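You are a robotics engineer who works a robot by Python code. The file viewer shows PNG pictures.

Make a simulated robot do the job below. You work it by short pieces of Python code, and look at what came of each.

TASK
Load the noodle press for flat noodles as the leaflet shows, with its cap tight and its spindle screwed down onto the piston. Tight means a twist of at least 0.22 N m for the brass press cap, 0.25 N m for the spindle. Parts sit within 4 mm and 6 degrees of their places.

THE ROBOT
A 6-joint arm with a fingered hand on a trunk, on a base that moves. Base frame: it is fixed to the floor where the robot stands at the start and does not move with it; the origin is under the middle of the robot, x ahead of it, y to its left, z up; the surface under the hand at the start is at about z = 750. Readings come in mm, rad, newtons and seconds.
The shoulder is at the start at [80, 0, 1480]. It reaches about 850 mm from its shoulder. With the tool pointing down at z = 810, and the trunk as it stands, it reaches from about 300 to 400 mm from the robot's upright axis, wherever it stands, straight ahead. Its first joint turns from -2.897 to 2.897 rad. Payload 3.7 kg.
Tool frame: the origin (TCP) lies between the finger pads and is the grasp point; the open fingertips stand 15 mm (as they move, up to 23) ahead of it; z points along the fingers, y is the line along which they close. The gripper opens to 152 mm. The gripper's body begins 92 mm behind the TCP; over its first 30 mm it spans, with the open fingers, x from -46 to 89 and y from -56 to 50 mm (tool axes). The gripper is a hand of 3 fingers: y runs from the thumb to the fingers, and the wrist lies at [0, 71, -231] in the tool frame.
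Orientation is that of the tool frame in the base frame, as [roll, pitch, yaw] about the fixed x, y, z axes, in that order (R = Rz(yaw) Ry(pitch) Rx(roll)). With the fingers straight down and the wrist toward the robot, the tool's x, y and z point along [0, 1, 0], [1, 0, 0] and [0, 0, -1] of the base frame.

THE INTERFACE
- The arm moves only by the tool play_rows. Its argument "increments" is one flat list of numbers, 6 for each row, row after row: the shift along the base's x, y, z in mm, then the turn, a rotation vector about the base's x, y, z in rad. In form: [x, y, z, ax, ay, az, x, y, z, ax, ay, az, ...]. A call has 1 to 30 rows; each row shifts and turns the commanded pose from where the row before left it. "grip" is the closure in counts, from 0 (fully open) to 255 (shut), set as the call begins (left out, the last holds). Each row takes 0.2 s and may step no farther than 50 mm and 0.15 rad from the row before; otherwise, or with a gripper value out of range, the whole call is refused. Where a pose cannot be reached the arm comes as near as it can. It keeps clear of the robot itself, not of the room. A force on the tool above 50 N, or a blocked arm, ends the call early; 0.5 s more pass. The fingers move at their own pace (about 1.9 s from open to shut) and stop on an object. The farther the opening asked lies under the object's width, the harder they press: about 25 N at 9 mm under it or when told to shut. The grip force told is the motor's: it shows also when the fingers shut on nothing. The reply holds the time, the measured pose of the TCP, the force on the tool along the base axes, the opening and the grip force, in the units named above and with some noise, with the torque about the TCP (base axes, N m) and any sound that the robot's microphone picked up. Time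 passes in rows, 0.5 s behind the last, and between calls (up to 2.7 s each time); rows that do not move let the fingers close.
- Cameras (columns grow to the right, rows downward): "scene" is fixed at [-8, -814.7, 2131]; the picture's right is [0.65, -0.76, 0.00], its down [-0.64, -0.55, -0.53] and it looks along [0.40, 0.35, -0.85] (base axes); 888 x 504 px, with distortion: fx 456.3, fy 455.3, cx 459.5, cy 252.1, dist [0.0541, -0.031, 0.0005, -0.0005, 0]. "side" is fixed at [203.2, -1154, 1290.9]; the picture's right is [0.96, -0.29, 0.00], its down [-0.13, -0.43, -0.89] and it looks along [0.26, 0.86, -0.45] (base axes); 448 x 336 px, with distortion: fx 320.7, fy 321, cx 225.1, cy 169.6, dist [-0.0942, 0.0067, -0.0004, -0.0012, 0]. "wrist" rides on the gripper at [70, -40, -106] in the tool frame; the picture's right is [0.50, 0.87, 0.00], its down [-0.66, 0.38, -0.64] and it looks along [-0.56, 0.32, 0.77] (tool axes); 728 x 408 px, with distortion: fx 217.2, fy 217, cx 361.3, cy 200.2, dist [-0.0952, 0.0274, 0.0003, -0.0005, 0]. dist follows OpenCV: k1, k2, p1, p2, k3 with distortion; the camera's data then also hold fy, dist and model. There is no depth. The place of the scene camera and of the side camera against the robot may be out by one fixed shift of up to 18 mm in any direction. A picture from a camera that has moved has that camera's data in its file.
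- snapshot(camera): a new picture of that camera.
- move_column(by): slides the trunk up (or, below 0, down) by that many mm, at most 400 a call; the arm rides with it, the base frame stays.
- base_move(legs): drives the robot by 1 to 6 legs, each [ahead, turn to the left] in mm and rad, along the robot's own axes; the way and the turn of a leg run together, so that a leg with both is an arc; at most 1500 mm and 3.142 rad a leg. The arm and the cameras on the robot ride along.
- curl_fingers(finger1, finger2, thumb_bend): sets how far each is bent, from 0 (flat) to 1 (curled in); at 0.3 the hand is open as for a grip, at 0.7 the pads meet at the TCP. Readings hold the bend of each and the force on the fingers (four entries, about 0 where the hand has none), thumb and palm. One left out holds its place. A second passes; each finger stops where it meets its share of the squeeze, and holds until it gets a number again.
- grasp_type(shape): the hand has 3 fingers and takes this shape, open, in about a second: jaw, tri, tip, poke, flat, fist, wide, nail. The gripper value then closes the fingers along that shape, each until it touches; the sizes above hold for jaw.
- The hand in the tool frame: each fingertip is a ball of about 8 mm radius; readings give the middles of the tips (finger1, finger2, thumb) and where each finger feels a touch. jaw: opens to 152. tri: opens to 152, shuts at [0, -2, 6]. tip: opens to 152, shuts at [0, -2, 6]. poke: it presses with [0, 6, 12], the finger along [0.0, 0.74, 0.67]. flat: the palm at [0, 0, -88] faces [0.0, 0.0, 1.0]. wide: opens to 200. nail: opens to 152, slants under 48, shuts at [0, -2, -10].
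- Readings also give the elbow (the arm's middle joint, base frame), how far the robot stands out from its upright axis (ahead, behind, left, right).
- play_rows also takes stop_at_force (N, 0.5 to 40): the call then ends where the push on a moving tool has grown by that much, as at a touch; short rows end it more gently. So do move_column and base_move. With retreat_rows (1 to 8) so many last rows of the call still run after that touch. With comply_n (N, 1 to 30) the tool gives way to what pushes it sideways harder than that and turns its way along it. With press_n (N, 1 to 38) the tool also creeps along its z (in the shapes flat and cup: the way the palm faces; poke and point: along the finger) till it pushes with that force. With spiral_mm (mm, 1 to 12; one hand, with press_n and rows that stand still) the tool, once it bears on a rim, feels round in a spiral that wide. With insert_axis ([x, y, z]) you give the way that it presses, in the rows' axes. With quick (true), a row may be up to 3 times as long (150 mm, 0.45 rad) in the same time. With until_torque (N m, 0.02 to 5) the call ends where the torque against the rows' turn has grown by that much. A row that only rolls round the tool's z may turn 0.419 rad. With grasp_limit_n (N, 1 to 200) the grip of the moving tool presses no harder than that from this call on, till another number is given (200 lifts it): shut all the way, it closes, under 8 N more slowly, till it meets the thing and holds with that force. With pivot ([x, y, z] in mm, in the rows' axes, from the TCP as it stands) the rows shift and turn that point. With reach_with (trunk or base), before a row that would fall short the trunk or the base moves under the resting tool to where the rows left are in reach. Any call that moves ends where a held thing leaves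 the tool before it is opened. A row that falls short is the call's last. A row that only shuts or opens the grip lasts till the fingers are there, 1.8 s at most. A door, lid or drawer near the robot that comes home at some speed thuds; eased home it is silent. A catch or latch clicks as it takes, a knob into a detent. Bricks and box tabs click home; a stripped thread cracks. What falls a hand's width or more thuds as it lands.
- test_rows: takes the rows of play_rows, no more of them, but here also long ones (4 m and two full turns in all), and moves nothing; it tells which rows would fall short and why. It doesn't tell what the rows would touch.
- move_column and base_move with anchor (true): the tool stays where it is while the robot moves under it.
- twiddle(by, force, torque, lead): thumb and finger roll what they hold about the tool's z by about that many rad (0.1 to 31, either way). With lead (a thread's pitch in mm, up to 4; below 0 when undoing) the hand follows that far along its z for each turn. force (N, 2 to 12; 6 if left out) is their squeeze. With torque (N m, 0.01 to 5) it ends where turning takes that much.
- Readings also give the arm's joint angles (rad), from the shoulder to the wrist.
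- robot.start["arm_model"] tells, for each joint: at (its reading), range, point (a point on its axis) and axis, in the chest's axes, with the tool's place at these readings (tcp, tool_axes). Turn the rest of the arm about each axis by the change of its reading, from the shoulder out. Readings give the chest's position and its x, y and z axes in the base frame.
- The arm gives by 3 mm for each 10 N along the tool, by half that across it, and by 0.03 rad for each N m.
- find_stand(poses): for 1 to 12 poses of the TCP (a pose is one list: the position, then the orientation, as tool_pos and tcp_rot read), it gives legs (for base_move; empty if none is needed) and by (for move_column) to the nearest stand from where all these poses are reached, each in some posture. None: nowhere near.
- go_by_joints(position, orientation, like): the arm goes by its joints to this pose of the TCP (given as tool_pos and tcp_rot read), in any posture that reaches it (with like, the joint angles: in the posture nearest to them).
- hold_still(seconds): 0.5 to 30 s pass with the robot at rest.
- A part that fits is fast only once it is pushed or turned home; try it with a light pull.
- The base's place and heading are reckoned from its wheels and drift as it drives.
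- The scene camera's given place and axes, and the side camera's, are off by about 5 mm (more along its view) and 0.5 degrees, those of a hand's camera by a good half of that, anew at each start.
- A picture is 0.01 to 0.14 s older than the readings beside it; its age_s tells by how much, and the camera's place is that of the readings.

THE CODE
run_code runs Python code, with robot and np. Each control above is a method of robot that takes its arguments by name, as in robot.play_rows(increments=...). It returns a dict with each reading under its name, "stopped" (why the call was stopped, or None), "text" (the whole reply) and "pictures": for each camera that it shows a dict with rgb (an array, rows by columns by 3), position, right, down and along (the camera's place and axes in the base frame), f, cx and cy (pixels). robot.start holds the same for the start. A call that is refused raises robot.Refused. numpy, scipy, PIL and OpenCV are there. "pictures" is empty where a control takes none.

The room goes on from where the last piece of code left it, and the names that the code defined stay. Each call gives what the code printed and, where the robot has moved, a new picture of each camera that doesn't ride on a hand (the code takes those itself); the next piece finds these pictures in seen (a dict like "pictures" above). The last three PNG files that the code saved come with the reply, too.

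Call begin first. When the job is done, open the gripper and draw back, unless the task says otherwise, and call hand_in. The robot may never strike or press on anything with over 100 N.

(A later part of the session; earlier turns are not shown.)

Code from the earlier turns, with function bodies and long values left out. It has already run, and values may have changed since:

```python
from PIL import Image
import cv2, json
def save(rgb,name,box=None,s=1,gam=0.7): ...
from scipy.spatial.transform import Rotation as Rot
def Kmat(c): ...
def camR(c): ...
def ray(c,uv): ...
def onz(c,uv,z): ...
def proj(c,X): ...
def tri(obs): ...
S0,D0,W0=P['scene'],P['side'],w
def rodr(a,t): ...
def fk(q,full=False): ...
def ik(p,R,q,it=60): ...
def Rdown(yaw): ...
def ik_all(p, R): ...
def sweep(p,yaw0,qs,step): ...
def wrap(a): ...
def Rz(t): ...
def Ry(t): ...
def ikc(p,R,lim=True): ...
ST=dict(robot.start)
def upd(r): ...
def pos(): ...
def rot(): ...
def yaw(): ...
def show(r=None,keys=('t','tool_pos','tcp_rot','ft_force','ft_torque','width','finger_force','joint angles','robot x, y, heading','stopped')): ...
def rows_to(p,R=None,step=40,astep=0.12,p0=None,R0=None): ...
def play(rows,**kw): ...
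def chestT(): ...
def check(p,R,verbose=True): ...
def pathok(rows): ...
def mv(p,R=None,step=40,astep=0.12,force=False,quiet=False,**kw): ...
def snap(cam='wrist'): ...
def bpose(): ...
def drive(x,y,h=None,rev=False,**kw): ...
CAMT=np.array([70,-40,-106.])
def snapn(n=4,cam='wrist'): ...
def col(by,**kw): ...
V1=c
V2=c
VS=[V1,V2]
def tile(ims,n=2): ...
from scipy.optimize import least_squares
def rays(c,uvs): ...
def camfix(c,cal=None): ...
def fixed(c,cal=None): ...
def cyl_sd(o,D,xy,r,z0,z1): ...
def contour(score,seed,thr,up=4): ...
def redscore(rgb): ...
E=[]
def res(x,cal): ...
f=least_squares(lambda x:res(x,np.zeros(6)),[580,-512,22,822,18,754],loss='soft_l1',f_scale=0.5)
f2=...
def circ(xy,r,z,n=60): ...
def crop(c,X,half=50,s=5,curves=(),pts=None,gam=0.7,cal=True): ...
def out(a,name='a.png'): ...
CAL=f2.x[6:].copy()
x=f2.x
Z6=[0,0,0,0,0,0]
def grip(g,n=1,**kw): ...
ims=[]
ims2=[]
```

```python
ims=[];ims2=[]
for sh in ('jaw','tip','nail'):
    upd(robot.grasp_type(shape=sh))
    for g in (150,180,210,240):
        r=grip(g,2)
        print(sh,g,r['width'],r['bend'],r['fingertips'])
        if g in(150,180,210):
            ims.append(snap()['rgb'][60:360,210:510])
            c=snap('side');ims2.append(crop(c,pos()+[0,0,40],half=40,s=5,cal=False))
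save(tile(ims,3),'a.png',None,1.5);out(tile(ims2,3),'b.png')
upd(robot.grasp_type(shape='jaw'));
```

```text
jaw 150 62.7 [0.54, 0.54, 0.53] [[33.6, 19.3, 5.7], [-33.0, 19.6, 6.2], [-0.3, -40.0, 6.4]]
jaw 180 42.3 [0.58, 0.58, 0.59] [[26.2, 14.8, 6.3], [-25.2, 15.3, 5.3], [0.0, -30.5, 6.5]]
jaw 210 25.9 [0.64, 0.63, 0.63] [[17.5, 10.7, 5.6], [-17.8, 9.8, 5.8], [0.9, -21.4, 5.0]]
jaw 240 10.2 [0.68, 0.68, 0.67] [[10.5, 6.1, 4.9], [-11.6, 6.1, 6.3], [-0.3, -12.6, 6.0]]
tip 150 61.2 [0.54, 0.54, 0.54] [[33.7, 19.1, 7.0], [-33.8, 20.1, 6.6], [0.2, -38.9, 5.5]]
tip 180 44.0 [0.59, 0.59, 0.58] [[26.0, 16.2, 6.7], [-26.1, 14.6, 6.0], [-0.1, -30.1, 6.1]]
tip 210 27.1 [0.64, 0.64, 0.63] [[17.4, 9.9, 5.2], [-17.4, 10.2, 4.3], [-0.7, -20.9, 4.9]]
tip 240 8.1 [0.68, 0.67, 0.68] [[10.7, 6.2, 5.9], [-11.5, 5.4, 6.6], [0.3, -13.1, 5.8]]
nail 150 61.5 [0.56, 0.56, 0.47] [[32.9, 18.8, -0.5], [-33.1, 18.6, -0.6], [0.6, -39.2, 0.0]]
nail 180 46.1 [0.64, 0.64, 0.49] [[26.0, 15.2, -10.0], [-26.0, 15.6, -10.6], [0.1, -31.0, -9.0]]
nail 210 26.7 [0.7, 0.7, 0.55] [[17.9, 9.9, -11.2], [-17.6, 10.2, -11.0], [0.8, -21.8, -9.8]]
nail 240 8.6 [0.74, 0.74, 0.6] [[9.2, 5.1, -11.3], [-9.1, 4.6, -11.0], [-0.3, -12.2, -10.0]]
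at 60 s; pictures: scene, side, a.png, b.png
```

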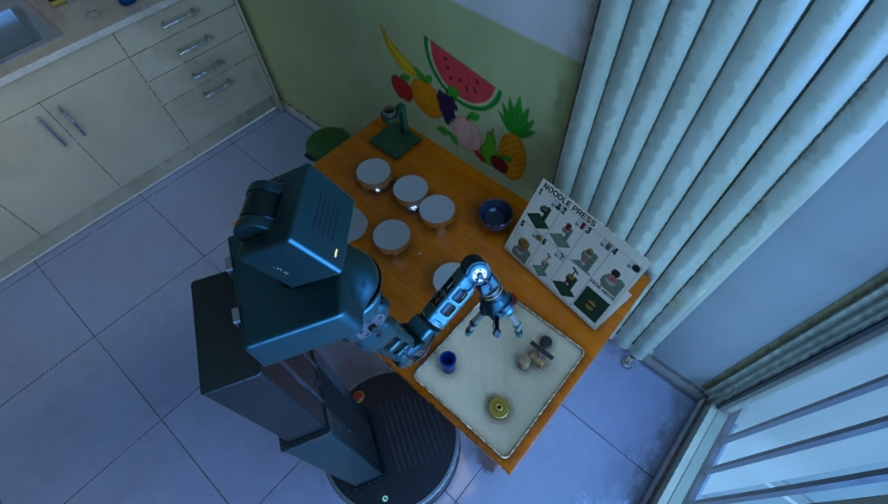

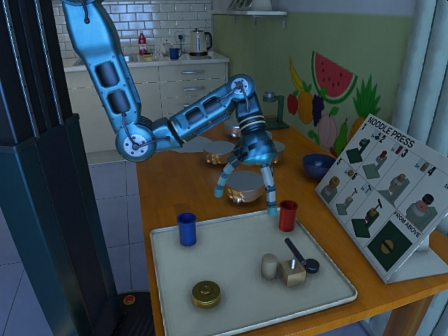

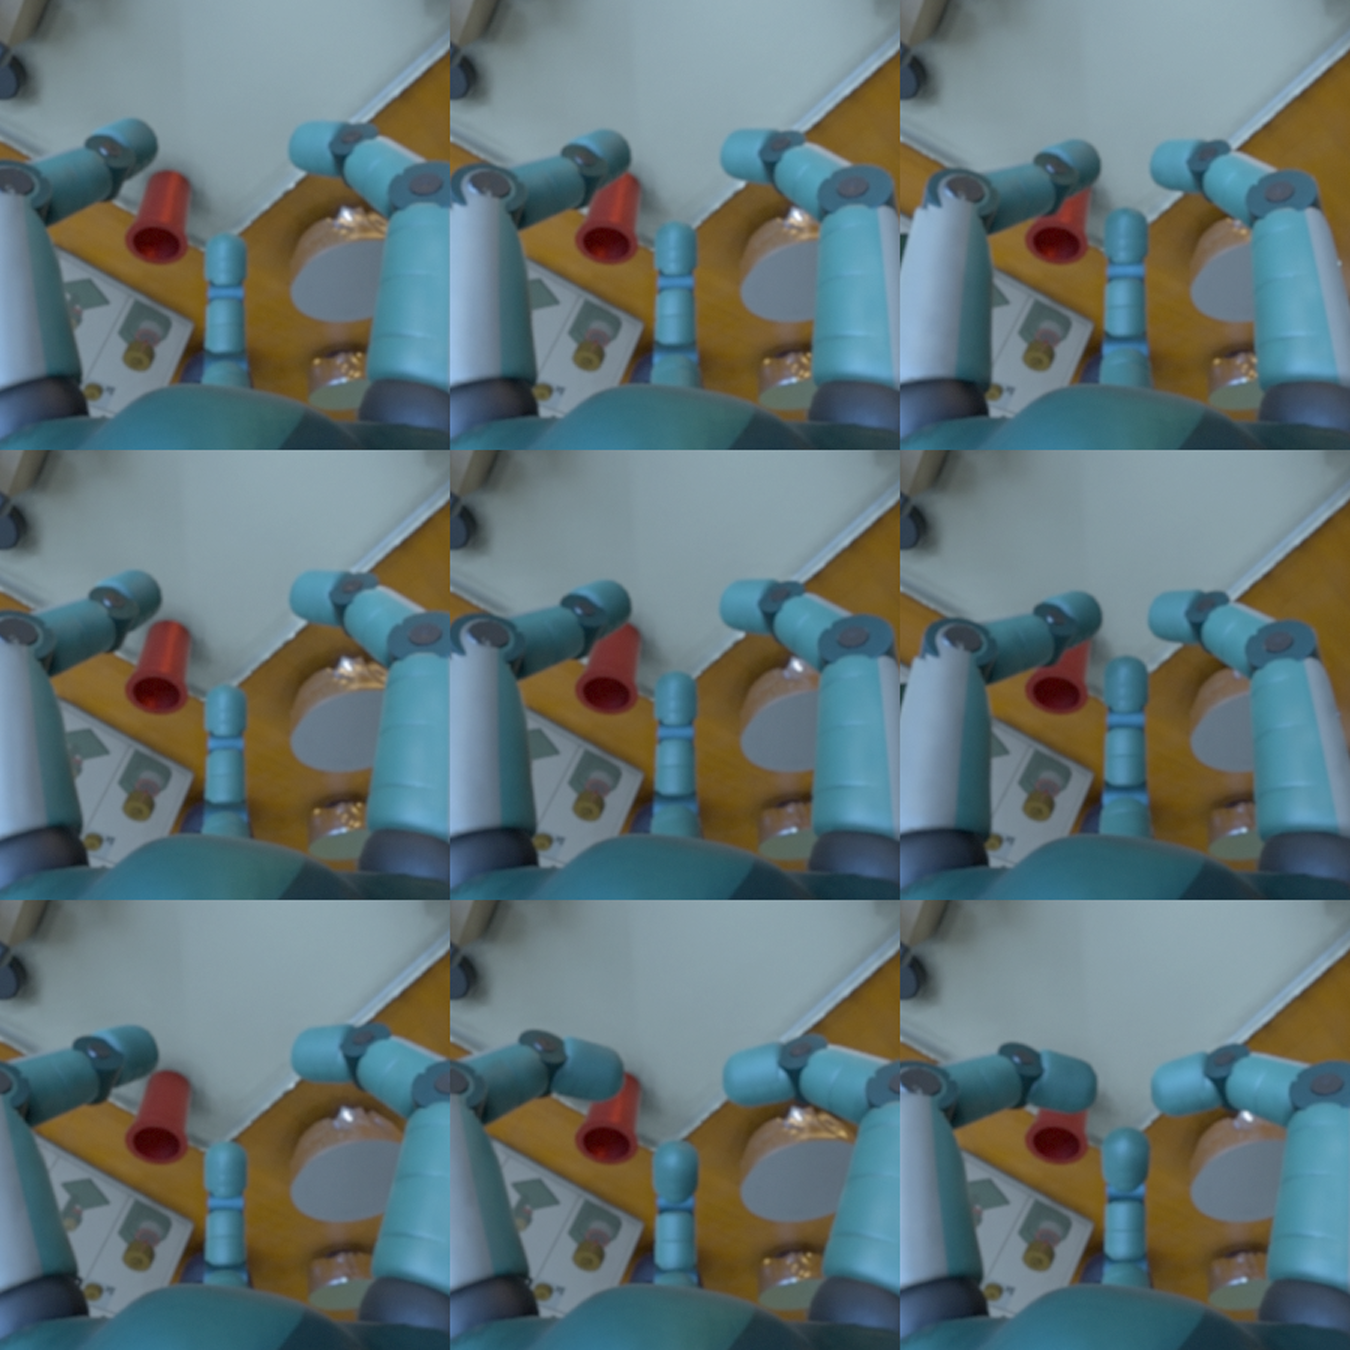

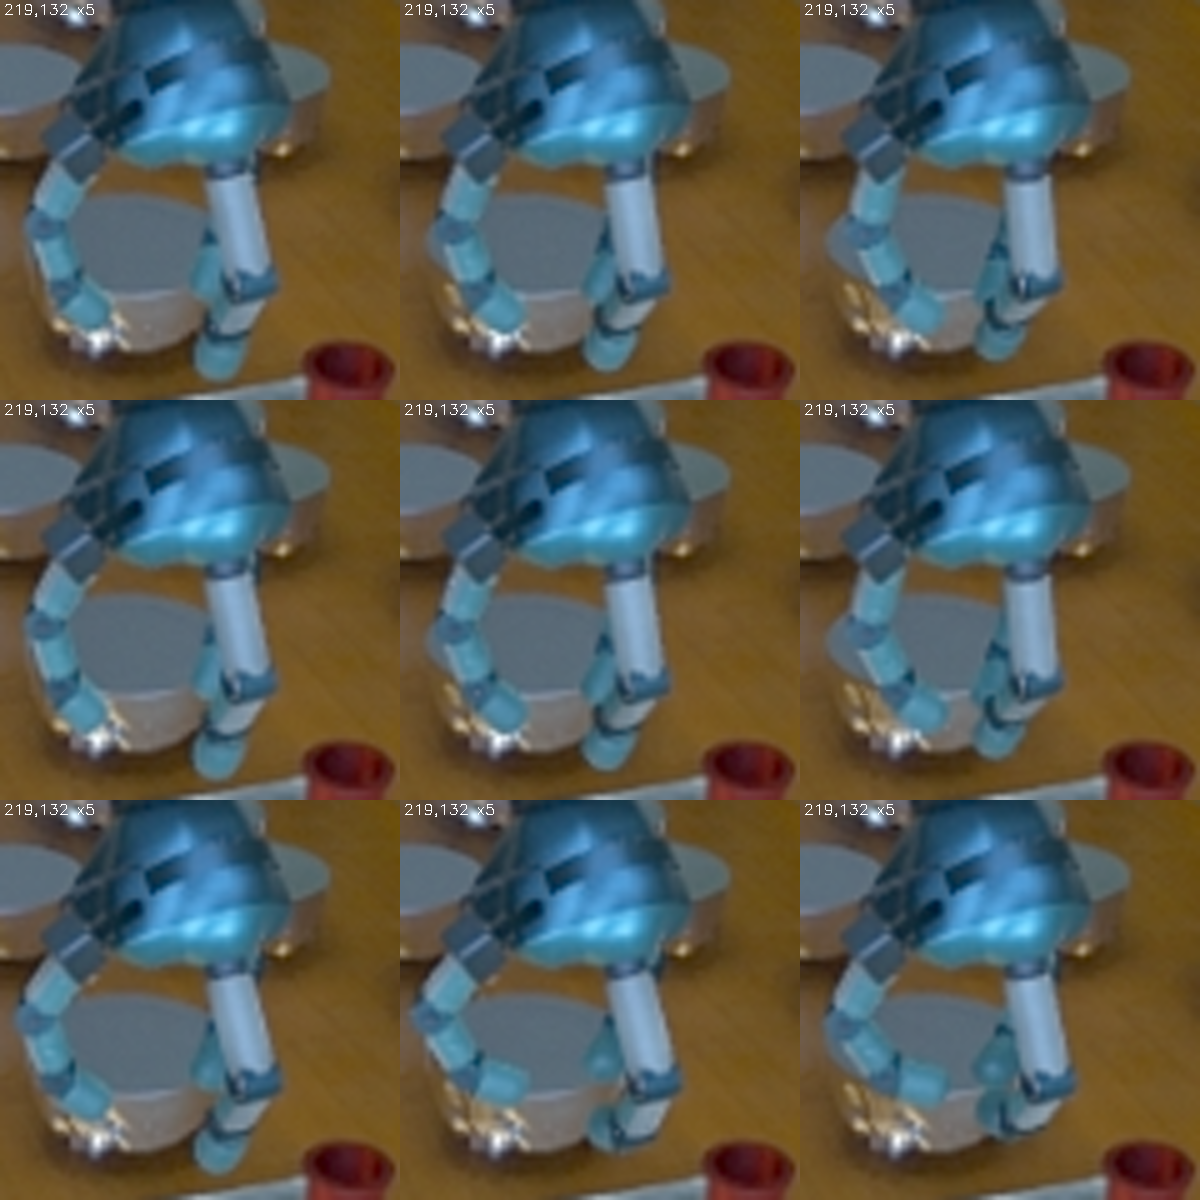

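```python
def ball_outline(c,X,r=8,n=24):
    o=np.array(c['position']);d=X-o;L=np.linalg.norm(d);d/=L
    a=np.cross(d,[0.3,0.2,1]);a/=np.linalg.norm(a);b=np.cross(d,a);t=np.linspace(0,2*np.pi,n)
    rr=r*L/np.sqrt(L*L-r*r)
    return X+rr*(np.outer(np.cos(t),a)+np.outer(np.sin(t),b))
def still(n=4):
    rs=[upd(robot.hold_still(seconds=0.5)) for _ in range(n)]
    return np.mean([r['tool_pos'] for r in rs],0),Rot.from_euler('xyz',[r['tcp_rot'] for r in rs]).mean().as_matrix(),np.mean([r['fingertips'] for r in rs],0)
grip(200,2)
p,R,F=still();c=snapn(4);FT1=(p,R,F,c)
print(R.T@(c['position']-p), camR(c)@R)
ims=[]
for cal in (False,True):
    ims.append(crop(c,p+R@[0,0,6],half=60,s=7,curves=[ball_outline(c,p+R@f) for f in F],cal=cal))
out(tile(ims,2))
```

```text
[  69.105  -38.859 -106.063] [[ 0.5    0.866 -0.001]
 [-0.664  0.382 -0.643]
 [-0.556  0.322  0.766]]
at 65 s; pictures: scene, side, a.png
```

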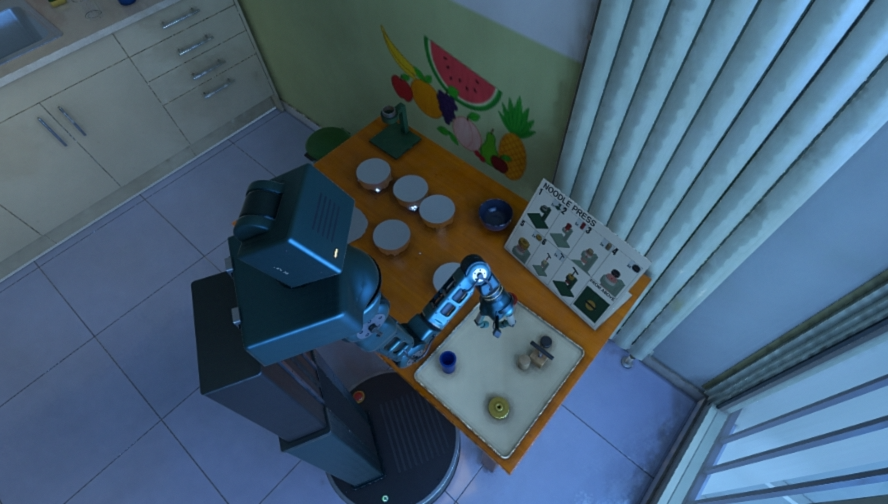

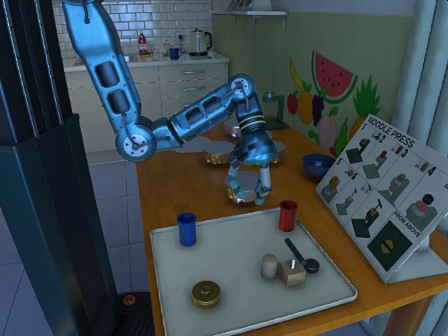

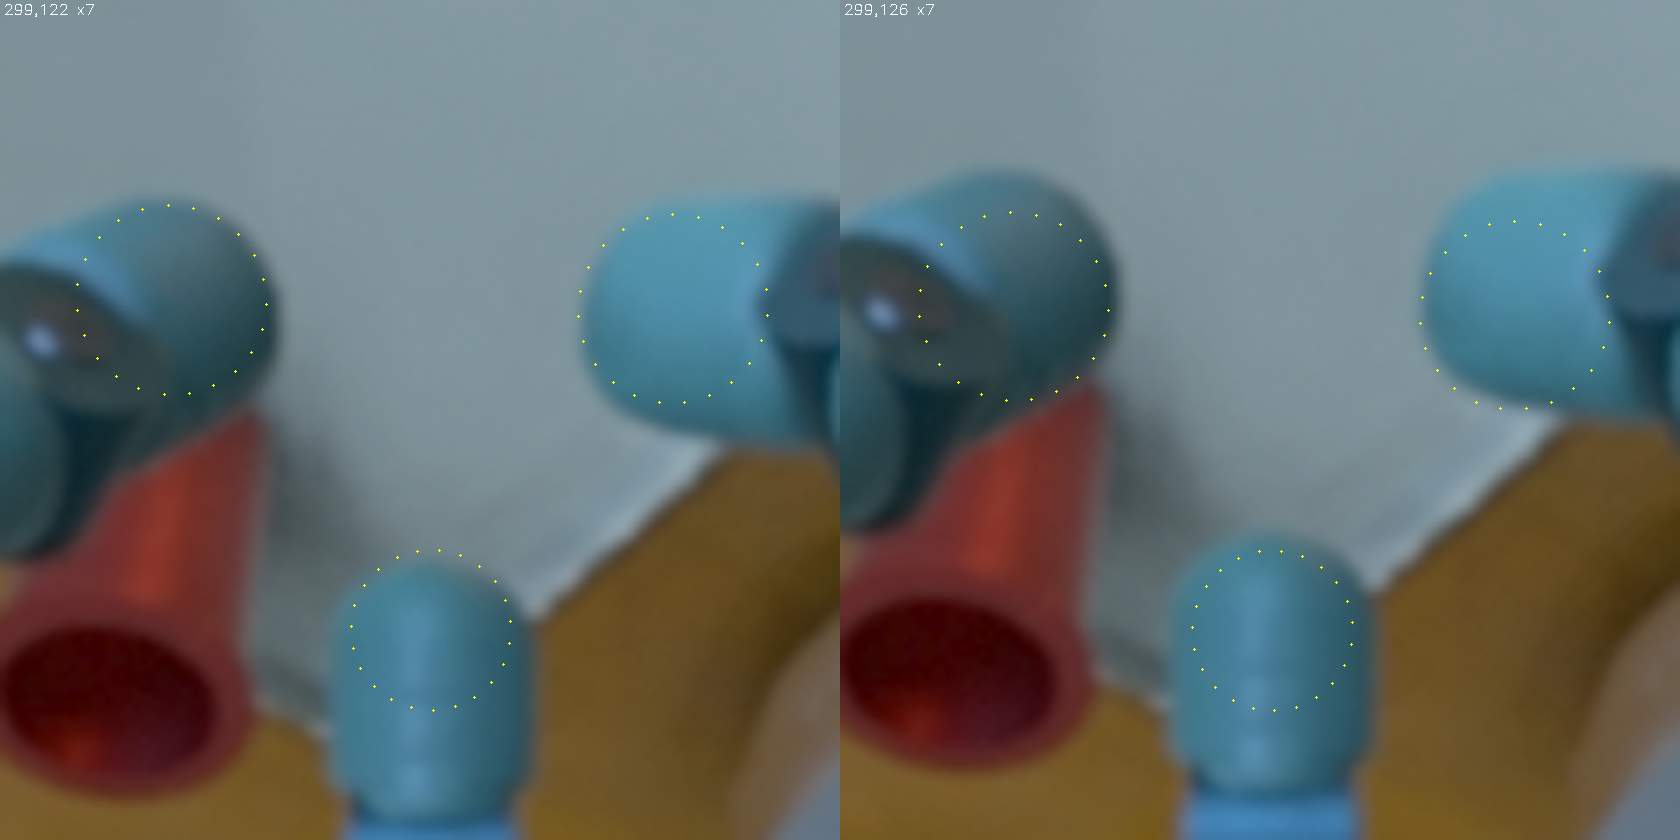

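```python
p,R,F,c=FT1
X6=p+R@[0,0,6];u_ref=proj(c,X6)[0]+[0.3,0.8]
def rr(x):
    return np.r_[res(x[:6],x[6:]),x[6:9]/2.0*2,x[9:]/1.0*2]
f2=least_squares(lambda x:np.r_[np.sign(rr(x))*np.sqrt(np.abs(rr(x))*np.minimum(np.abs(rr(x)),0.7)),(proj(fixed(c,x[6:]),X6)[0]-u_ref)*8],np.r_[f.x,np.zeros(6)]);print(f2.x,np.std(res(f2.x[:6],f2.x[6:])))
CAL=f2.x[6:].copy();BAR=f2.x[:6].copy()
grip(110,1)
mv([BAR[0],BAR[1],880],Rdown(np.radians(200)))
mv([BAR[0],BAR[1],845],Rdown(np.radians(200)),step=20)
p,R,F=still(2);c=snapn(3)
e=contour(redscore(c['rgb']),proj(c,[BAR[0],BAR[1],820])[0],10)
out(crop(c,[BAR[0],BAR[1],810],half=80,s=6,curves=[circ(BAR[:2],BAR[2],BAR[3]),circ(BAR[:2],BAR[4],BAR[5])],pts=e))
print(p)
```

```text
[ 593.166 -497.976   24.98   827.316   20.488  755.105   -0.033   -0.291   -3.418   -0.073   -0.19    -0.158] 0.49540751803905886
t=67.5 | tool_pos=[594.8, -494.9, 879.2] | tcp_rot=[-3.138, 0.001, -2.786] | ft_force=[-0.3, 0.4, -0.3] | ft_torque=[0.01, 0.01, 0.01] | width=85.8 | finger_force=0.1 | joint angles=[-0.445, 0.37, 0.0, 1.515, -0.641, -1.578, -2.065] | robot x, y, heading=[79.6, -374.3, -0.474] | stopped=None
t=68.5 | tool_pos=[591.1, -500.7, 844.9] | tcp_rot=[3.136, -0.001, -2.797] | ft_force=[0.1, 0.3, 0.5] | ft_torque=[-0.02, 0.0, -0.03] | width=85.8 | finger_force=0.1 | joint angles=[-0.431, 0.354, 0.0, 1.417, -0.637, -1.487, -2.0] | robot x, y, heading=[79.6, -374.3, -0.474] | stopped=None
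[ 591.2 -500.8  844.7]
at 69 s; pictures: scene, side, a.png
```

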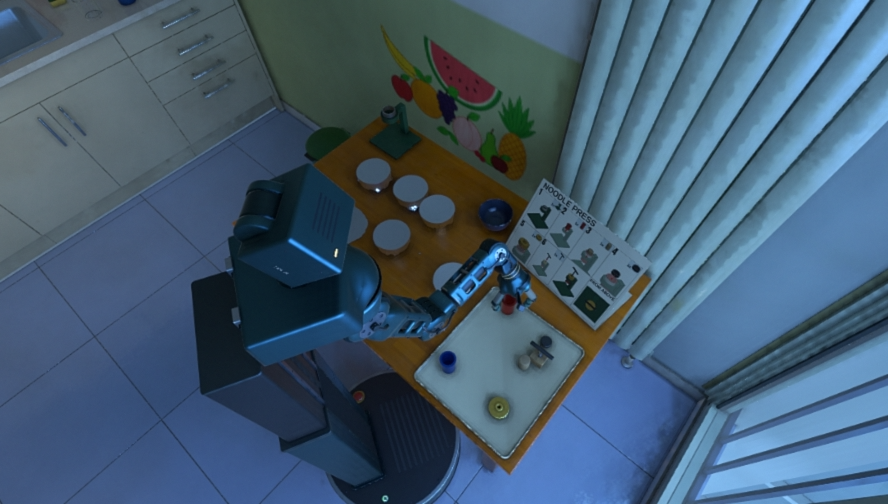

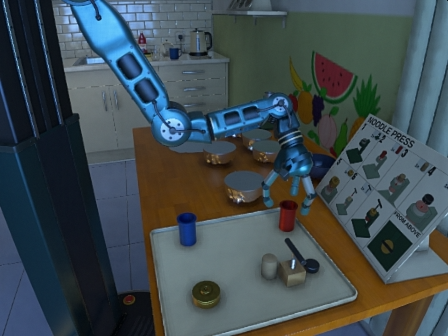

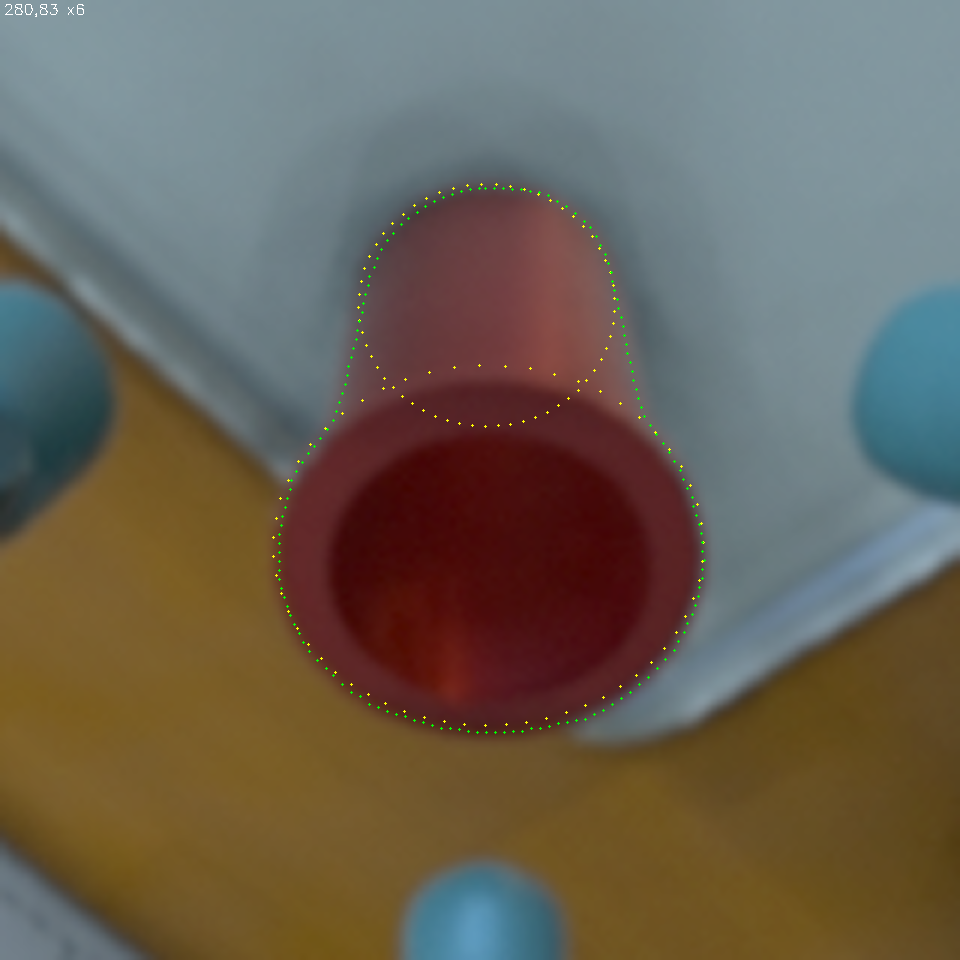

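```python
def mvp(p,R=None,tol=0.6,**kw):
    # precise move: settle, then correct
    p=np.array(p,float);R=rot() if R is None else R
    rows=rows_to(p,R,kw.pop('step',40),kw.pop('astep',0.12));bad=pathok(rows)
    if bad: raise Exception('path: '+bad)
    r=play(rows+[Z6]*2,**kw)
    for k in range(3):
        if r['stopped']: break
        if np.linalg.norm(pos()-p)<tol and np.linalg.norm(Rot.from_matrix(R@rot().T).as_rotvec())<0.006: break
        r=play(rows_to(p,R)+[Z6],**kw)
    show(r);return r
mvp([BAR[0],BAR[1],821],Rdown(np.radians(200)),step=10,stop_at_force=8)
r=grip(255,3,grasp_limit_n=12);print(r['text'])
c=snapn(2);out(crop(c,[BAR[0],BAR[1],810],half=80,s=6))
```

```text
t=71.9 | tool_pos=[592.9, -498.3, 821.2] | tcp_rot=[3.139, -0.002, -2.791] | ft_force=[0.2, -0.5, -0.1] | ft_torque=[-0.01, -0.02, 0.0] | width=85.8 | finger_force=0.0 | joint angles=[-0.438, 0.354, 0.0, 1.321, -0.646, -1.408, -1.943] | robot x, y, heading=[79.6, -374.3, -0.474] | stopped=None
t: 74.3
tool_pos: [593.2, -498.5, 820.9]
tcp_rot: [3.139, -0.002, -2.791]
ft_force: [0.5, 0.2, -0.6]
mean force: [-0.02, -0.08, 0.1]
ft_torque: [-0.02, -0.02, 0.04]
width: 36.1
finger_force: 12.0
shape: jaw
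bend: [0.59, 0.59, 0.62]
finger forces: [9.7, 9.2, 0.0, 0.1, 10.1, 0.0]
fingertips: [[25.6, 14.7, 6.8], [-25.6, 14.4, 5.7], [0.3, -21.7, 6.2]]
touch: [[21.5, 11.9, 6.2], [-19.5, 13.1, 6.4], [-0.1, -15.7, 5.8]]
joint angles: [-0.436, 0.354, 0.0, 1.319, -0.646, -1.408, -1.943]
elbow: [302.8, -420.2, 1056.6]
joints allow a turn about the tool's z of: [5.061, -0.873]
trunk travel left (down, up): [-725.0, 115.0]
robot x, y, heading: [79.6, -374.3, -0.474]
stands out: [564.0, 268.0, 304.0, 304.0]
chest position: [82.1, -378.1, 1367.6]
chest axes: [[0.8882, -0.4594, -0.0002], [0.4594, 0.8882, -0.0001], [0.0002, 0.0, 1.0]]
at 74 s; pictures: scene, side, a.png
```

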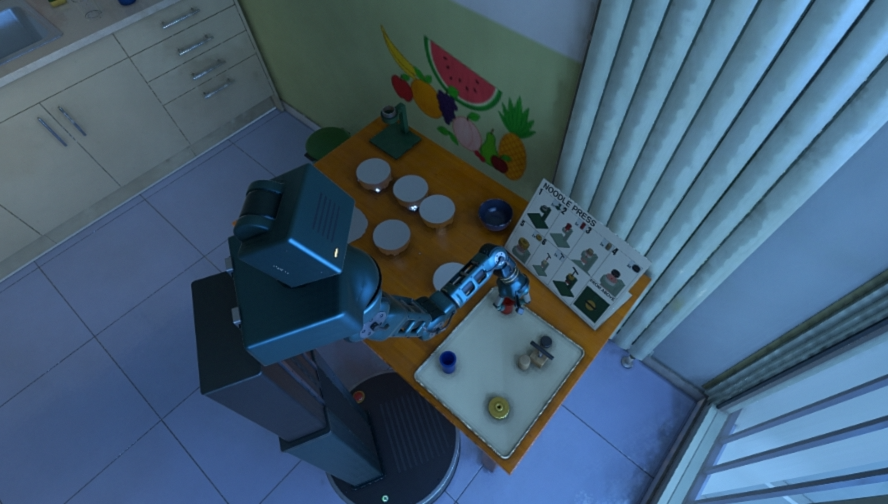

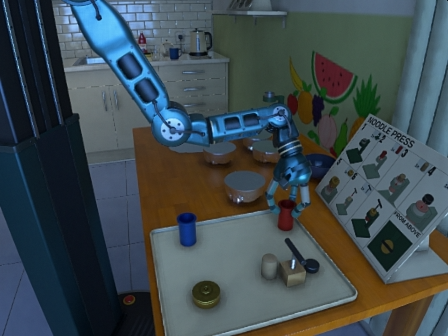

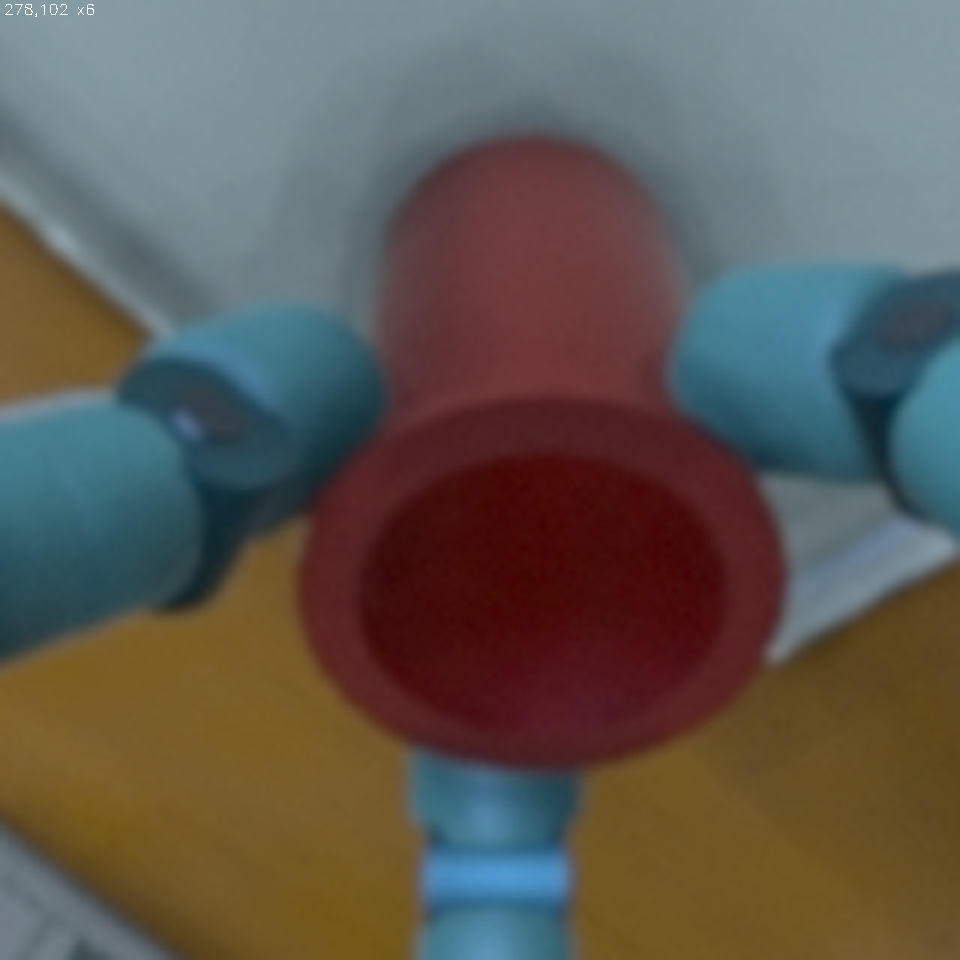

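```python
def handcam(c):
    # camera data in the tool frame
    d=dict(c);d['position']=np.array([69.2,-39.3,-106.06]);d['right'],d['down'],d['along']=np.array([[0.5,0.866,0],[-0.6634,0.383,-0.6428],[-0.5567,0.3214,0.766]]);return d
# refine nominal mount from several readings
ms=[]
for k in range(6):
    r=upd(robot.hold_still(seconds=0.5));c=snap();ms.append(rot().T@(c['position']-pos()))
print(np.mean(ms,0),np.std(ms,0))
mv(pos()+[0,0,60],step=10)
p,R,F=still(3);c=snapn(3);print(F,ST['mean force'] if 'mean force' in ST else None)
H1=c
e=contour(redscore(c['rgb']),(365,190),10)
out(crop(c,(362,175),half=80,s=6,pts=e))
```

```text
[  71.165  -38.518 -104.958] [0.035 0.013 0.   ]
t=79.1 | tool_pos=[594.8, -499.9, 881.5] | tcp_rot=[3.139, -0.002, -2.791] | ft_force=[-0.3, 0.1, -0.7] | ft_torque=[0.02, 0.03, 0.0] | width=36.2 | finger_force=12.1 | joint angles=[-0.435, 0.372, 0.0, 1.524, -0.635, -1.583, -2.075] | robot x, y, heading=[79.6, -374.3, -0.474] | stopped=None
[[ 25.6  14.7   6.8]
 [-25.6  14.4   5.7]
 [  0.3 -21.7   6.2]] [0.02, -0.03, -0.58]
at 81 s; pictures: scene, side, a.png
```

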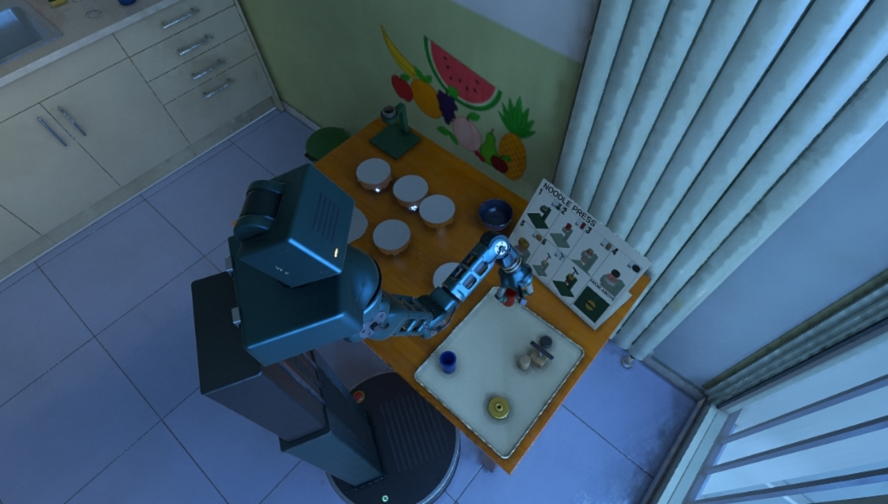

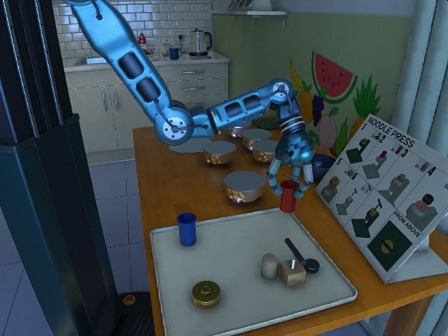

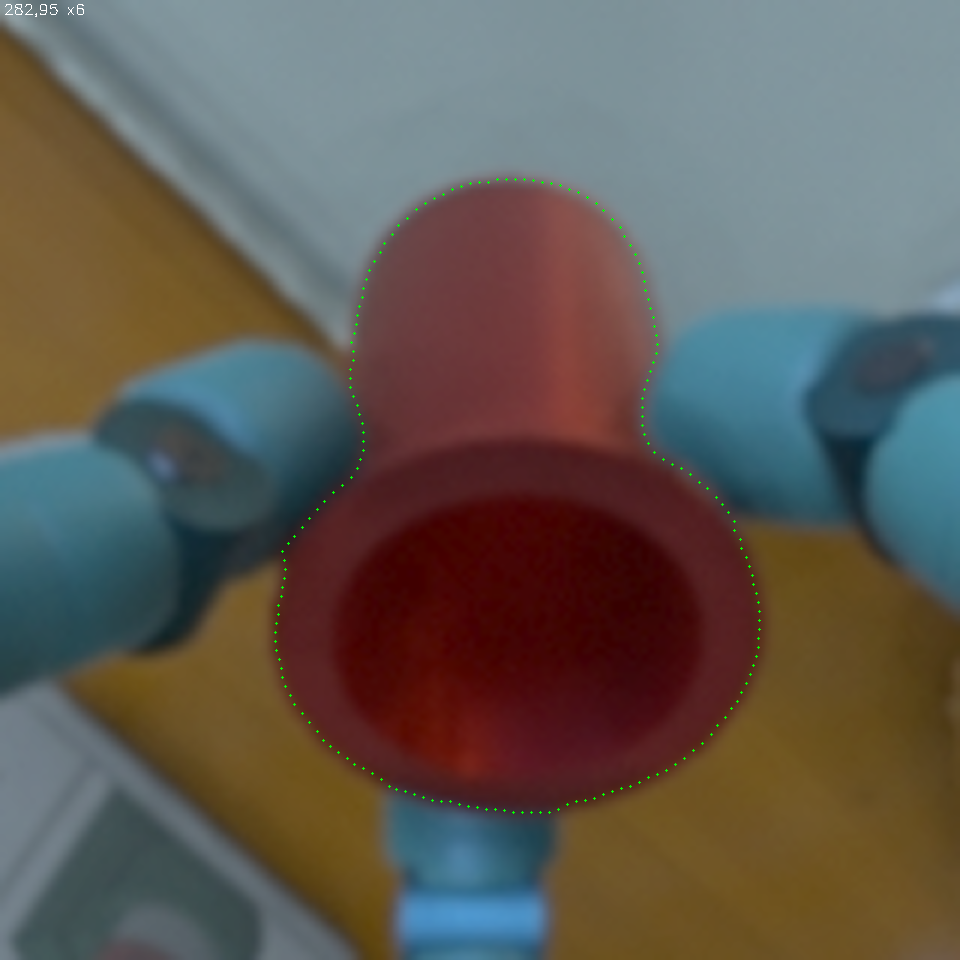

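```python
mv(pos()+[0,0,20])
cmd=np.zeros(3);rec=[]
for d in ([0,0,0],[1,0,0],[1,0,0],[1,0,0],[0,1,0],[0,1,0],[-3,-2,0],[-20,0,0],[20,0,0],[0,0,0],[0,20,0],[0,-20,0]):
    r=play([d+[0,0,0],Z6,Z6]);cmd+=d
    c=snap();cc,A=chestT();pf,Rf=fk(np.array(ST['joint angles']))
    g=cv2.cvtColor(c['rgb'],cv2.COLOR_RGB2GRAY).astype(np.float32)[0:100,250:480]
    rec.append(c)
    print(cmd,pos()-cmd,c['position']-rot()@CAMT-cmd,cc+A@pf-cmd,cc,ST['tcp_rot'],list(r['pictures'].keys()))
```

```text
t=81.3 | tool_pos=[592.4, -499.9, 901.8] | tcp_rot=[3.139, -0.002, -2.791] | ft_force=[-0.6, 0.0, -0.8] | ft_torque=[0.01, 0.01, 0.02] | width=36.1 | finger_force=12.4 | joint angles=[-0.433, 0.382, 0.0, 1.583, -0.637, -1.639, -2.119] | robot x, y, heading=[79.6, -374.3, -0.474] | stopped=None
[0. 0. 0.] [ 592.8 -499.7  901.7] [ 592.81  -499.506  900.764] [ 591.919 -498.466  901.911] [  81.9 -378.  1367.7] [3.139, -0.002, -2.791] []
[1. 0. 0.] [ 593.7 -500.9  900.8] [ 593.21  -499.006  899.564] [ 592.883 -499.514  902.016] [  82.  -378.  1367.7] [3.139, -0.002, -2.791] []
[2. 0. 0.] [ 594.4 -498.5  900.5] [ 593.11  -498.706  900.464] [ 592.889 -498.138  902.029] [  82.  -378.1 1367.7] [3.139, -0.002, -2.791] []
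[3. 0. 0.] [ 593.3 -498.9  901.7] [ 593.81  -498.906  901.364] [ 592.476 -498.143  902.328] [  81.8 -378.  1367.7] [3.139, -0.002, -2.791] []
[3. 1. 0.] [ 593.4 -500.   900.7] [ 593.61  -498.406  900.264] [ 592.433 -497.684  901.748] [  82.  -378.1 1367.7] [3.139, -0.002, -2.791] []
[3. 2. 0.] [ 593.5 -499.4  900.5] [ 593.71  -498.706  901.364] [ 592.203 -497.708  901.69 ] [  82.  -378.1 1367.7] [3.139, -0.002, -2.791] []
[0. 0. 0.] [ 592.9 -497.6  902.3] [ 593.311 -499.379  902.025] [ 592.436 -498.302  902.756] [  82.  -378.  1367.7] [3.139, -0.004, -2.791] []
[-20.   0.   0.] [ 593.1 -497.5  901.5] [ 592.111 -498.579  901.225] [ 591.79  -497.597  902.199] [  82.  -378.  1367.7] [3.139, -0.004, -2.791] []
[0. 0. 0.] [ 594.6 -500.7  900.3] [ 594.01  -499.306  899.564] [ 592.732 -498.526  901.779] [  82.  -378.1 1367.7] [3.139, -0.002, -2.791] []
[0. 0. 0.] [ 594.5 -500.6  900.3] [ 593.91  -499.306  899.564] [ 592.213 -498.506  901.387] [  81.9 -378.1 1367.7] [3.139, -0.002, -2.791] []
[ 0. 20.  0.] [ 593.7 -499.3  901.3] [ 594.31  -498.706  901.064] [ 591.657 -498.452  901.822] [  81.9 -378.  1367.7] [3.139, -0.002, -2.791] []
[0. 0. 0.] [ 593.3 -499.5  901.1] [ 593.31  -498.806  901.964] [ 592.464 -498.51   902.672] [  82.  -378.1 1367.7] [3.139, -0.002, -2.791] []
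at 95 s; pictures: scene, side
```

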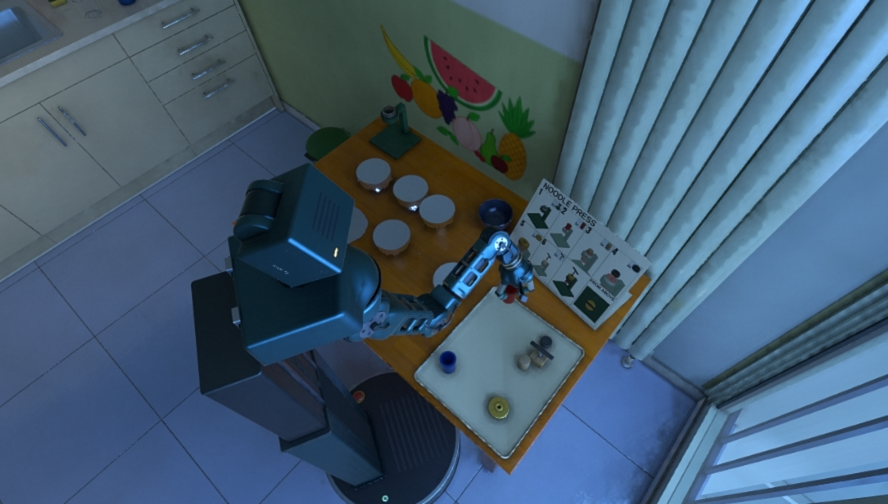

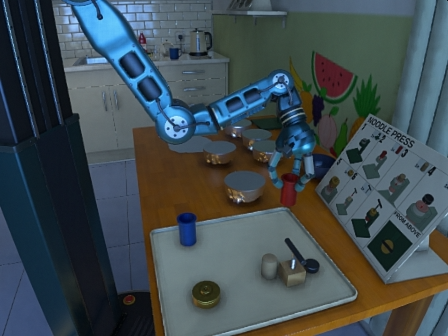

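```python
def fkpose():
    cc,A=chestT();pf,Rf=fk(np.array(ST['joint angles']));return cc+A@pf,A@Rf
CMD={}
def sync():
    CMD['p']=(pos()+fkpose()[0])/2;CMD['R']=rot()
sync()
def play(rows,**kw):
    r=None
    for i in range(0,len(rows),30):
        ch=rows[i:i+30]
        r=upd(robot.play_rows(increments=[float(x) for row in ch for x in row],**kw))
        if r['stopped'] or any(k in kw for k in('press_n','comply_n','pivot','reach_with')): sync()
        else:
            for row in ch:
                CMD['p']=CMD['p']+row[:3];CMD['R']=Rot.from_rotvec(row[3:]).as_matrix()@CMD['R']
            if np.linalg.norm(CMD['p']-pos())>6: print('CMD off',CMD['p']-pos());sync()
        if r['stopped']: break
    return r
def mv(p,R=None,step=40,astep=0.12,force=False,quiet=False,settle=1,**kw):
    rows=rows_to(p,R,step,astep,CMD['p'],CMD['R'])
    bad=pathok(rows)
    if bad and not force: raise Exception('path: '+bad)
    r=play(rows+[Z6]*settle,**kw)
    if not quiet or r['stopped']: show(r)
    return r
def rel(d,**kw): return mv(CMD['p']+np.array(d,float),**kw)
_drive=drive;_col=col
def drive(*a,**k):
    r=_drive(*a,**k);sync();return r
def col(*a,**k):
    r=_col(*a,**k);sync();return r
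ms=np.array([[70.0,-40.0,-106.0]])
def handcam(c):
    d=dict(c);d['position']=np.array([69.6,-39.8,-105.8]);d['right'],d['down'],d['along']=np.array([[0.5,0.866,0],[-0.6634,0.383,-0.6428],[-0.5567,0.3214,0.766]]);return d
def look(n=3):
    # wrist picture with the camera's place averaged from all sources
    c=snapn(n);R=rot();c['raw']=c['position'].copy()
    pe=(c['position']-R@handcam(c)['position']+pos()+fkpose()[0]+CMD['p'])/4
    c['position']=pe+R@handcam(c)['position'];c['tp']=pe;c['tR']=R;c['cmd']=CMD['p'].copy();return c
def fit_inhand(c,e,parts,x0,prior=None):
    # parts: list of (r,z0,z1) along the object's axis (tool z sense); x = x,y,z,tiltx,tilty
    o,Rc=camfix(handcam(c));D=rays(c,e)@Rc.T
    def rs(x):
        Ro=Rot.from_rotvec([x[3],x[4],0]).as_matrix();oo=Ro.T@(o-x[:3]);DD=D@Ro
        d=np.min([cyl_sd(oo,DD,np.zeros(2),*p) for p in parts],0)
        return d if prior is None else np.r_[d,prior(x)]
    f=least_squares(rs,x0,loss='cauchy',f_scale=0.4);return f.x,f.fun
def objcirc(x,r,z): return circ([0,0],r,z)@Rot.from_rotvec([x[3],x[4],0]).as_matrix().T+x[:3]
c=snapn(3);e=contour(redscore(c['rgb']),(365,190),10)
xb,fn=fit_inhand(c,e,[(24.98,0,3),(20.49,0,72.2)],[0,5,-7,0,0]);print(xb,np.median(np.abs(fn)),np.degrees(xb[3:]))
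print('bottom centre in tool',objcirc(xb,0,72.2)[0])
out(crop(handcam(c),(362,175),half=80,s=6,pts=e,curves=[objcirc(xb,25,0),objcirc(xb,18.6,0),objcirc(xb,20.5,72.2)]))
```

```text
[-1.992  5.466 -6.79   0.002  0.021] 0.17085856989930293 [0.138 1.198]
bottom centre in tool [-0.483  5.292 65.394]
at 95 s; pictures: a.png
```

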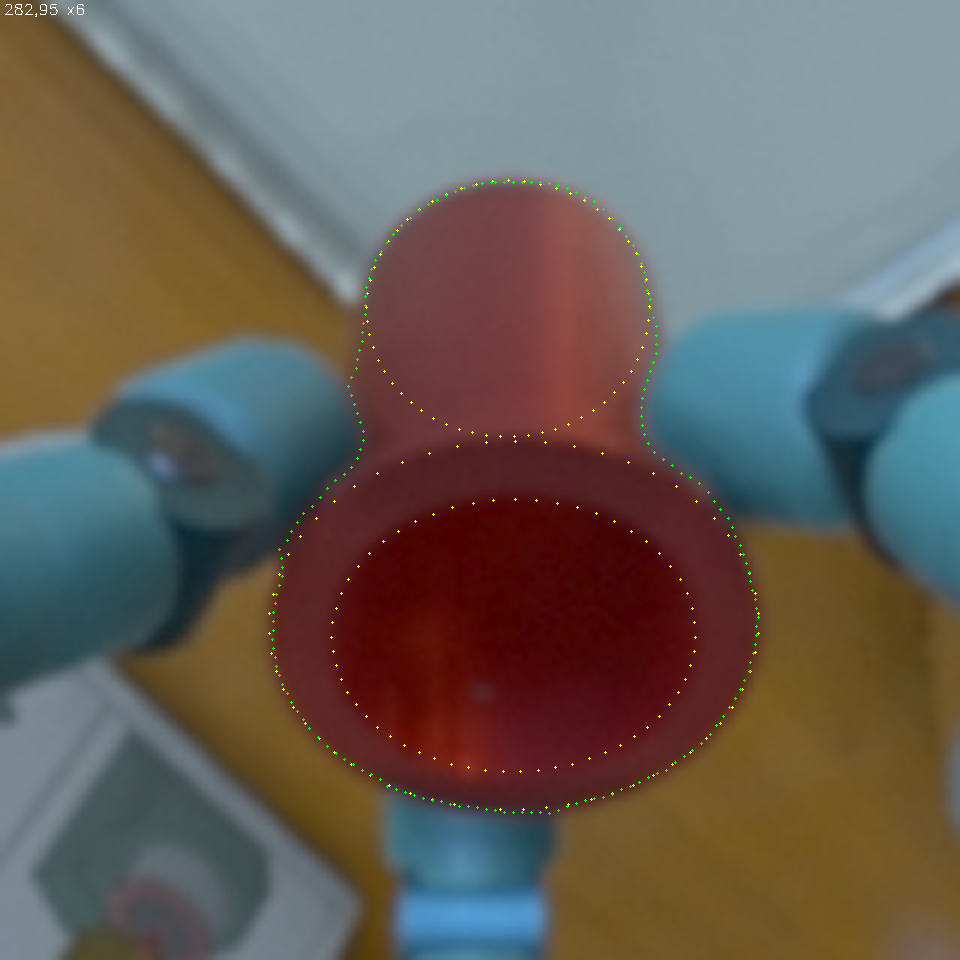

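```python
def carry(z=1060,relyaw=225,d=450):
    c,A=chestT();h=np.arctan2(A[1,0],A[0,0])
    p=c+A@np.array([d,0,0]);p[2]=z
    return mv(p,Rdown(h+np.radians(relyaw)),step=30)
def trunk_top():
    up=ST['trunk travel left (down, up)'][1]
    if up>2: col(min(up,400))
trunk_top()
carry()
drive(-130,-270,rev=True)
drive(-130,560)
print(ST['width'],ST['finger_force'])
```

```text
t=96.5 | tool_pos=[592.7, -500.0, 1015.9] | chest position=[83.4, -378.6, 1479.5] | stopped=None
t=98.2 | tool_pos=[483.6, -585.6, 1059.4] | tcp_rot=[-3.141, 0.001, -2.833] | ft_force=[0.0, -0.4, -0.5] | ft_torque=[0.0, 0.01, -0.01] | width=36.5 | finger_force=12.3 | joint angles=[-0.155, 0.194, 0.0, 2.068, -0.559, -1.768, -2.454] | robot x, y, heading=[79.6, -374.3, -0.474] | stopped=None
t=100.9 | tool_pos=[276.3, -477.9, 1060.9] | robot x, y, heading=[-122.5, -279.0, -0.464] | stopped=None
t=110.8 | tool_pos=[-49.5, 1002.3, 1059.8] | robot x, y, heading=[-72.9, 555.3, 1.521] | stopped=None
36.0 12.1
at 111 s; pictures: scene, side
```

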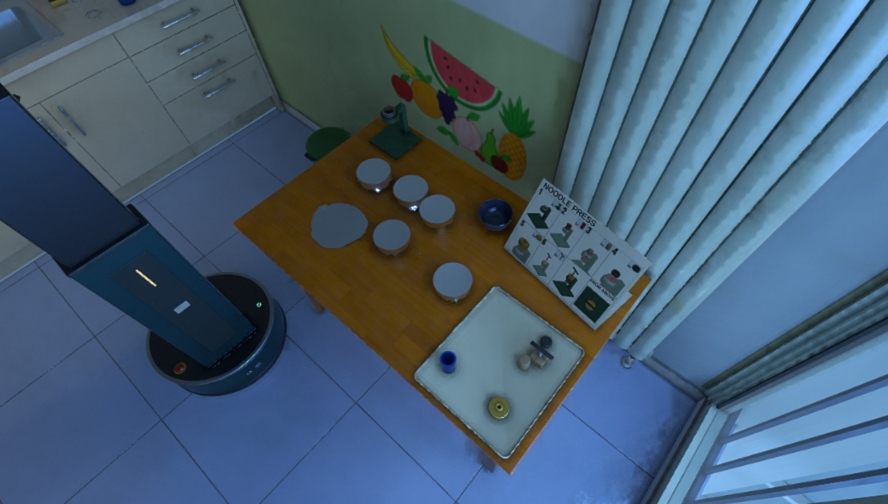

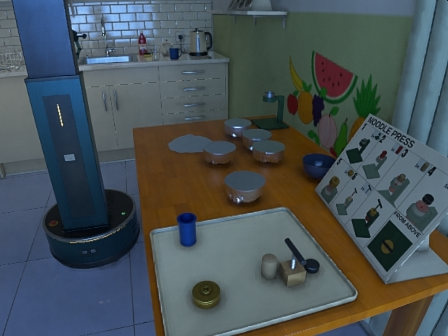

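```python
Sc=seen['scene']
print('corner',onz(Sc,(234,223),750),'leg',onz(Sc,(322,312),0),onz(Sc,(492,472),0))
b=bpose();print(b,onz(Sc,(259,305),270),Rz(b[2])@[-72,-217,0]+[b[0],b[1],270])
print('red btn',onz(Sc,(180,368),290), Rz(b[2]).T@(onz(Sc,(180,368),290)-[b[0],b[1],0]))
for z in (250,350,450): print('bin',z,onz(Sc,(306,148),z),onz(Sc,(327,127),z),onz(Sc,(350,133),z))
print('wall foot',onz(Sc,(283,108),0),onz(Sc,(318,129),0))
print(onz(Sc,(380,117),750),onz(Sc,(525,199),750),onz(Sc,(651,277),750))
save(Sc['rgb'],'a.png',(130,60,450,400),3)
```

```text
corner [203.94  459.786 750.   ] leg [278.374 349.182   0.   ] [ 265.799 -759.252    0.   ]
[-72.9   555.3     1.521] [ 84.627 439.28  270.   ] [140.247 472.588 270.   ]
red btn [-289.734  432.515  290.   ] [-133.426  210.453  290.   ]
bin 250 [ 848.028 1058.559  250.   ] [1035.97  1098.673  250.   ] [1090.153  962.107  250.   ]
bin 350 [802.514 958.976 350.   ] [980.463 996.957 350.   ] [1031.766  867.652  350.   ]
bin 450 [756.999 859.393 450.   ] [924.957 895.242 450.   ] [973.379 773.196 450.   ]
wall foot [1100.869 1714.183    0.   ] [1123.808 1382.766    0.   ]
[949.945 464.708 750.   ] [ 995.014 -284.904  750.   ] [ 998.844 -814.461  750.   ]
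at 111 s; pictures: a.png
```

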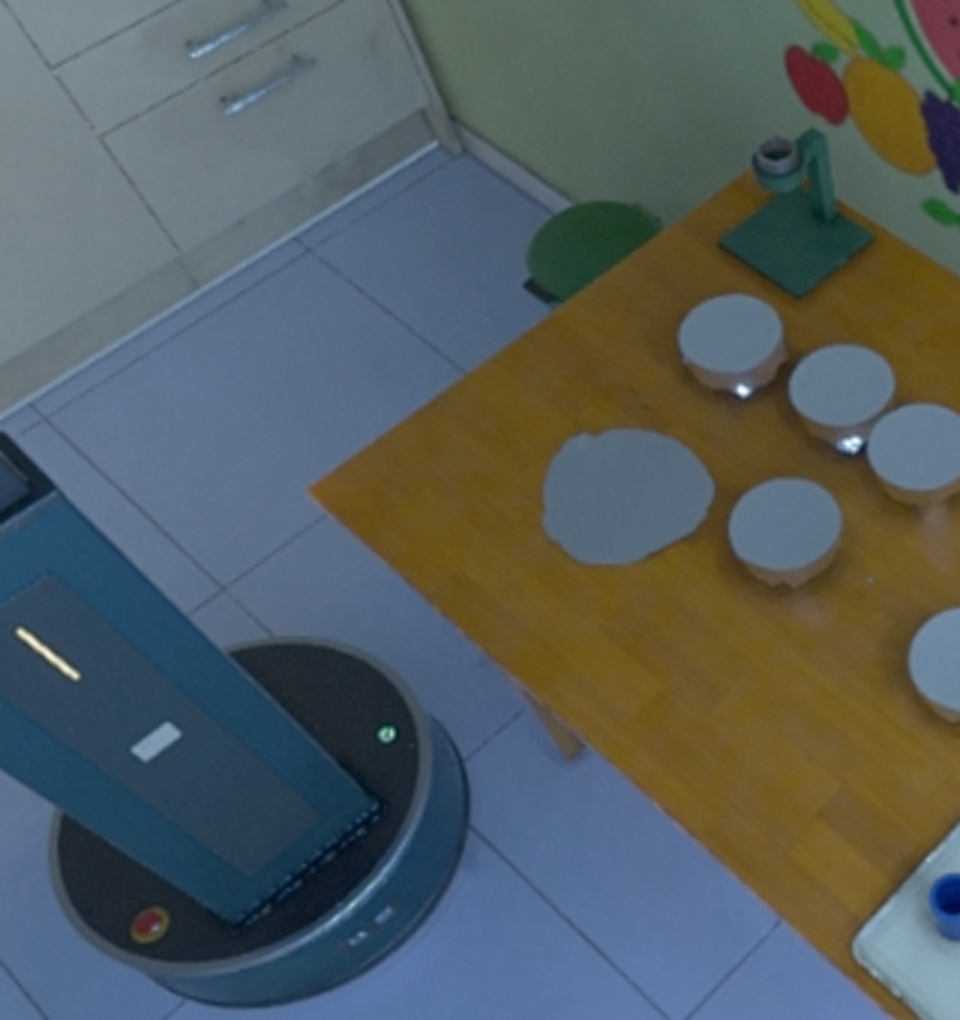

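```python
Dc=seen['side']
out(tile([crop(Dc,(92,220),half=55,s=7,cal=False),crop(D0,(92,281),half=55,s=7,cal=False),crop(Sc,(220,335),half=55,s=7,cal=False),crop(S0,(300,400),half=55,s=7,cal=False)],2))
```

```text
at 111 s; pictures: a.png
```

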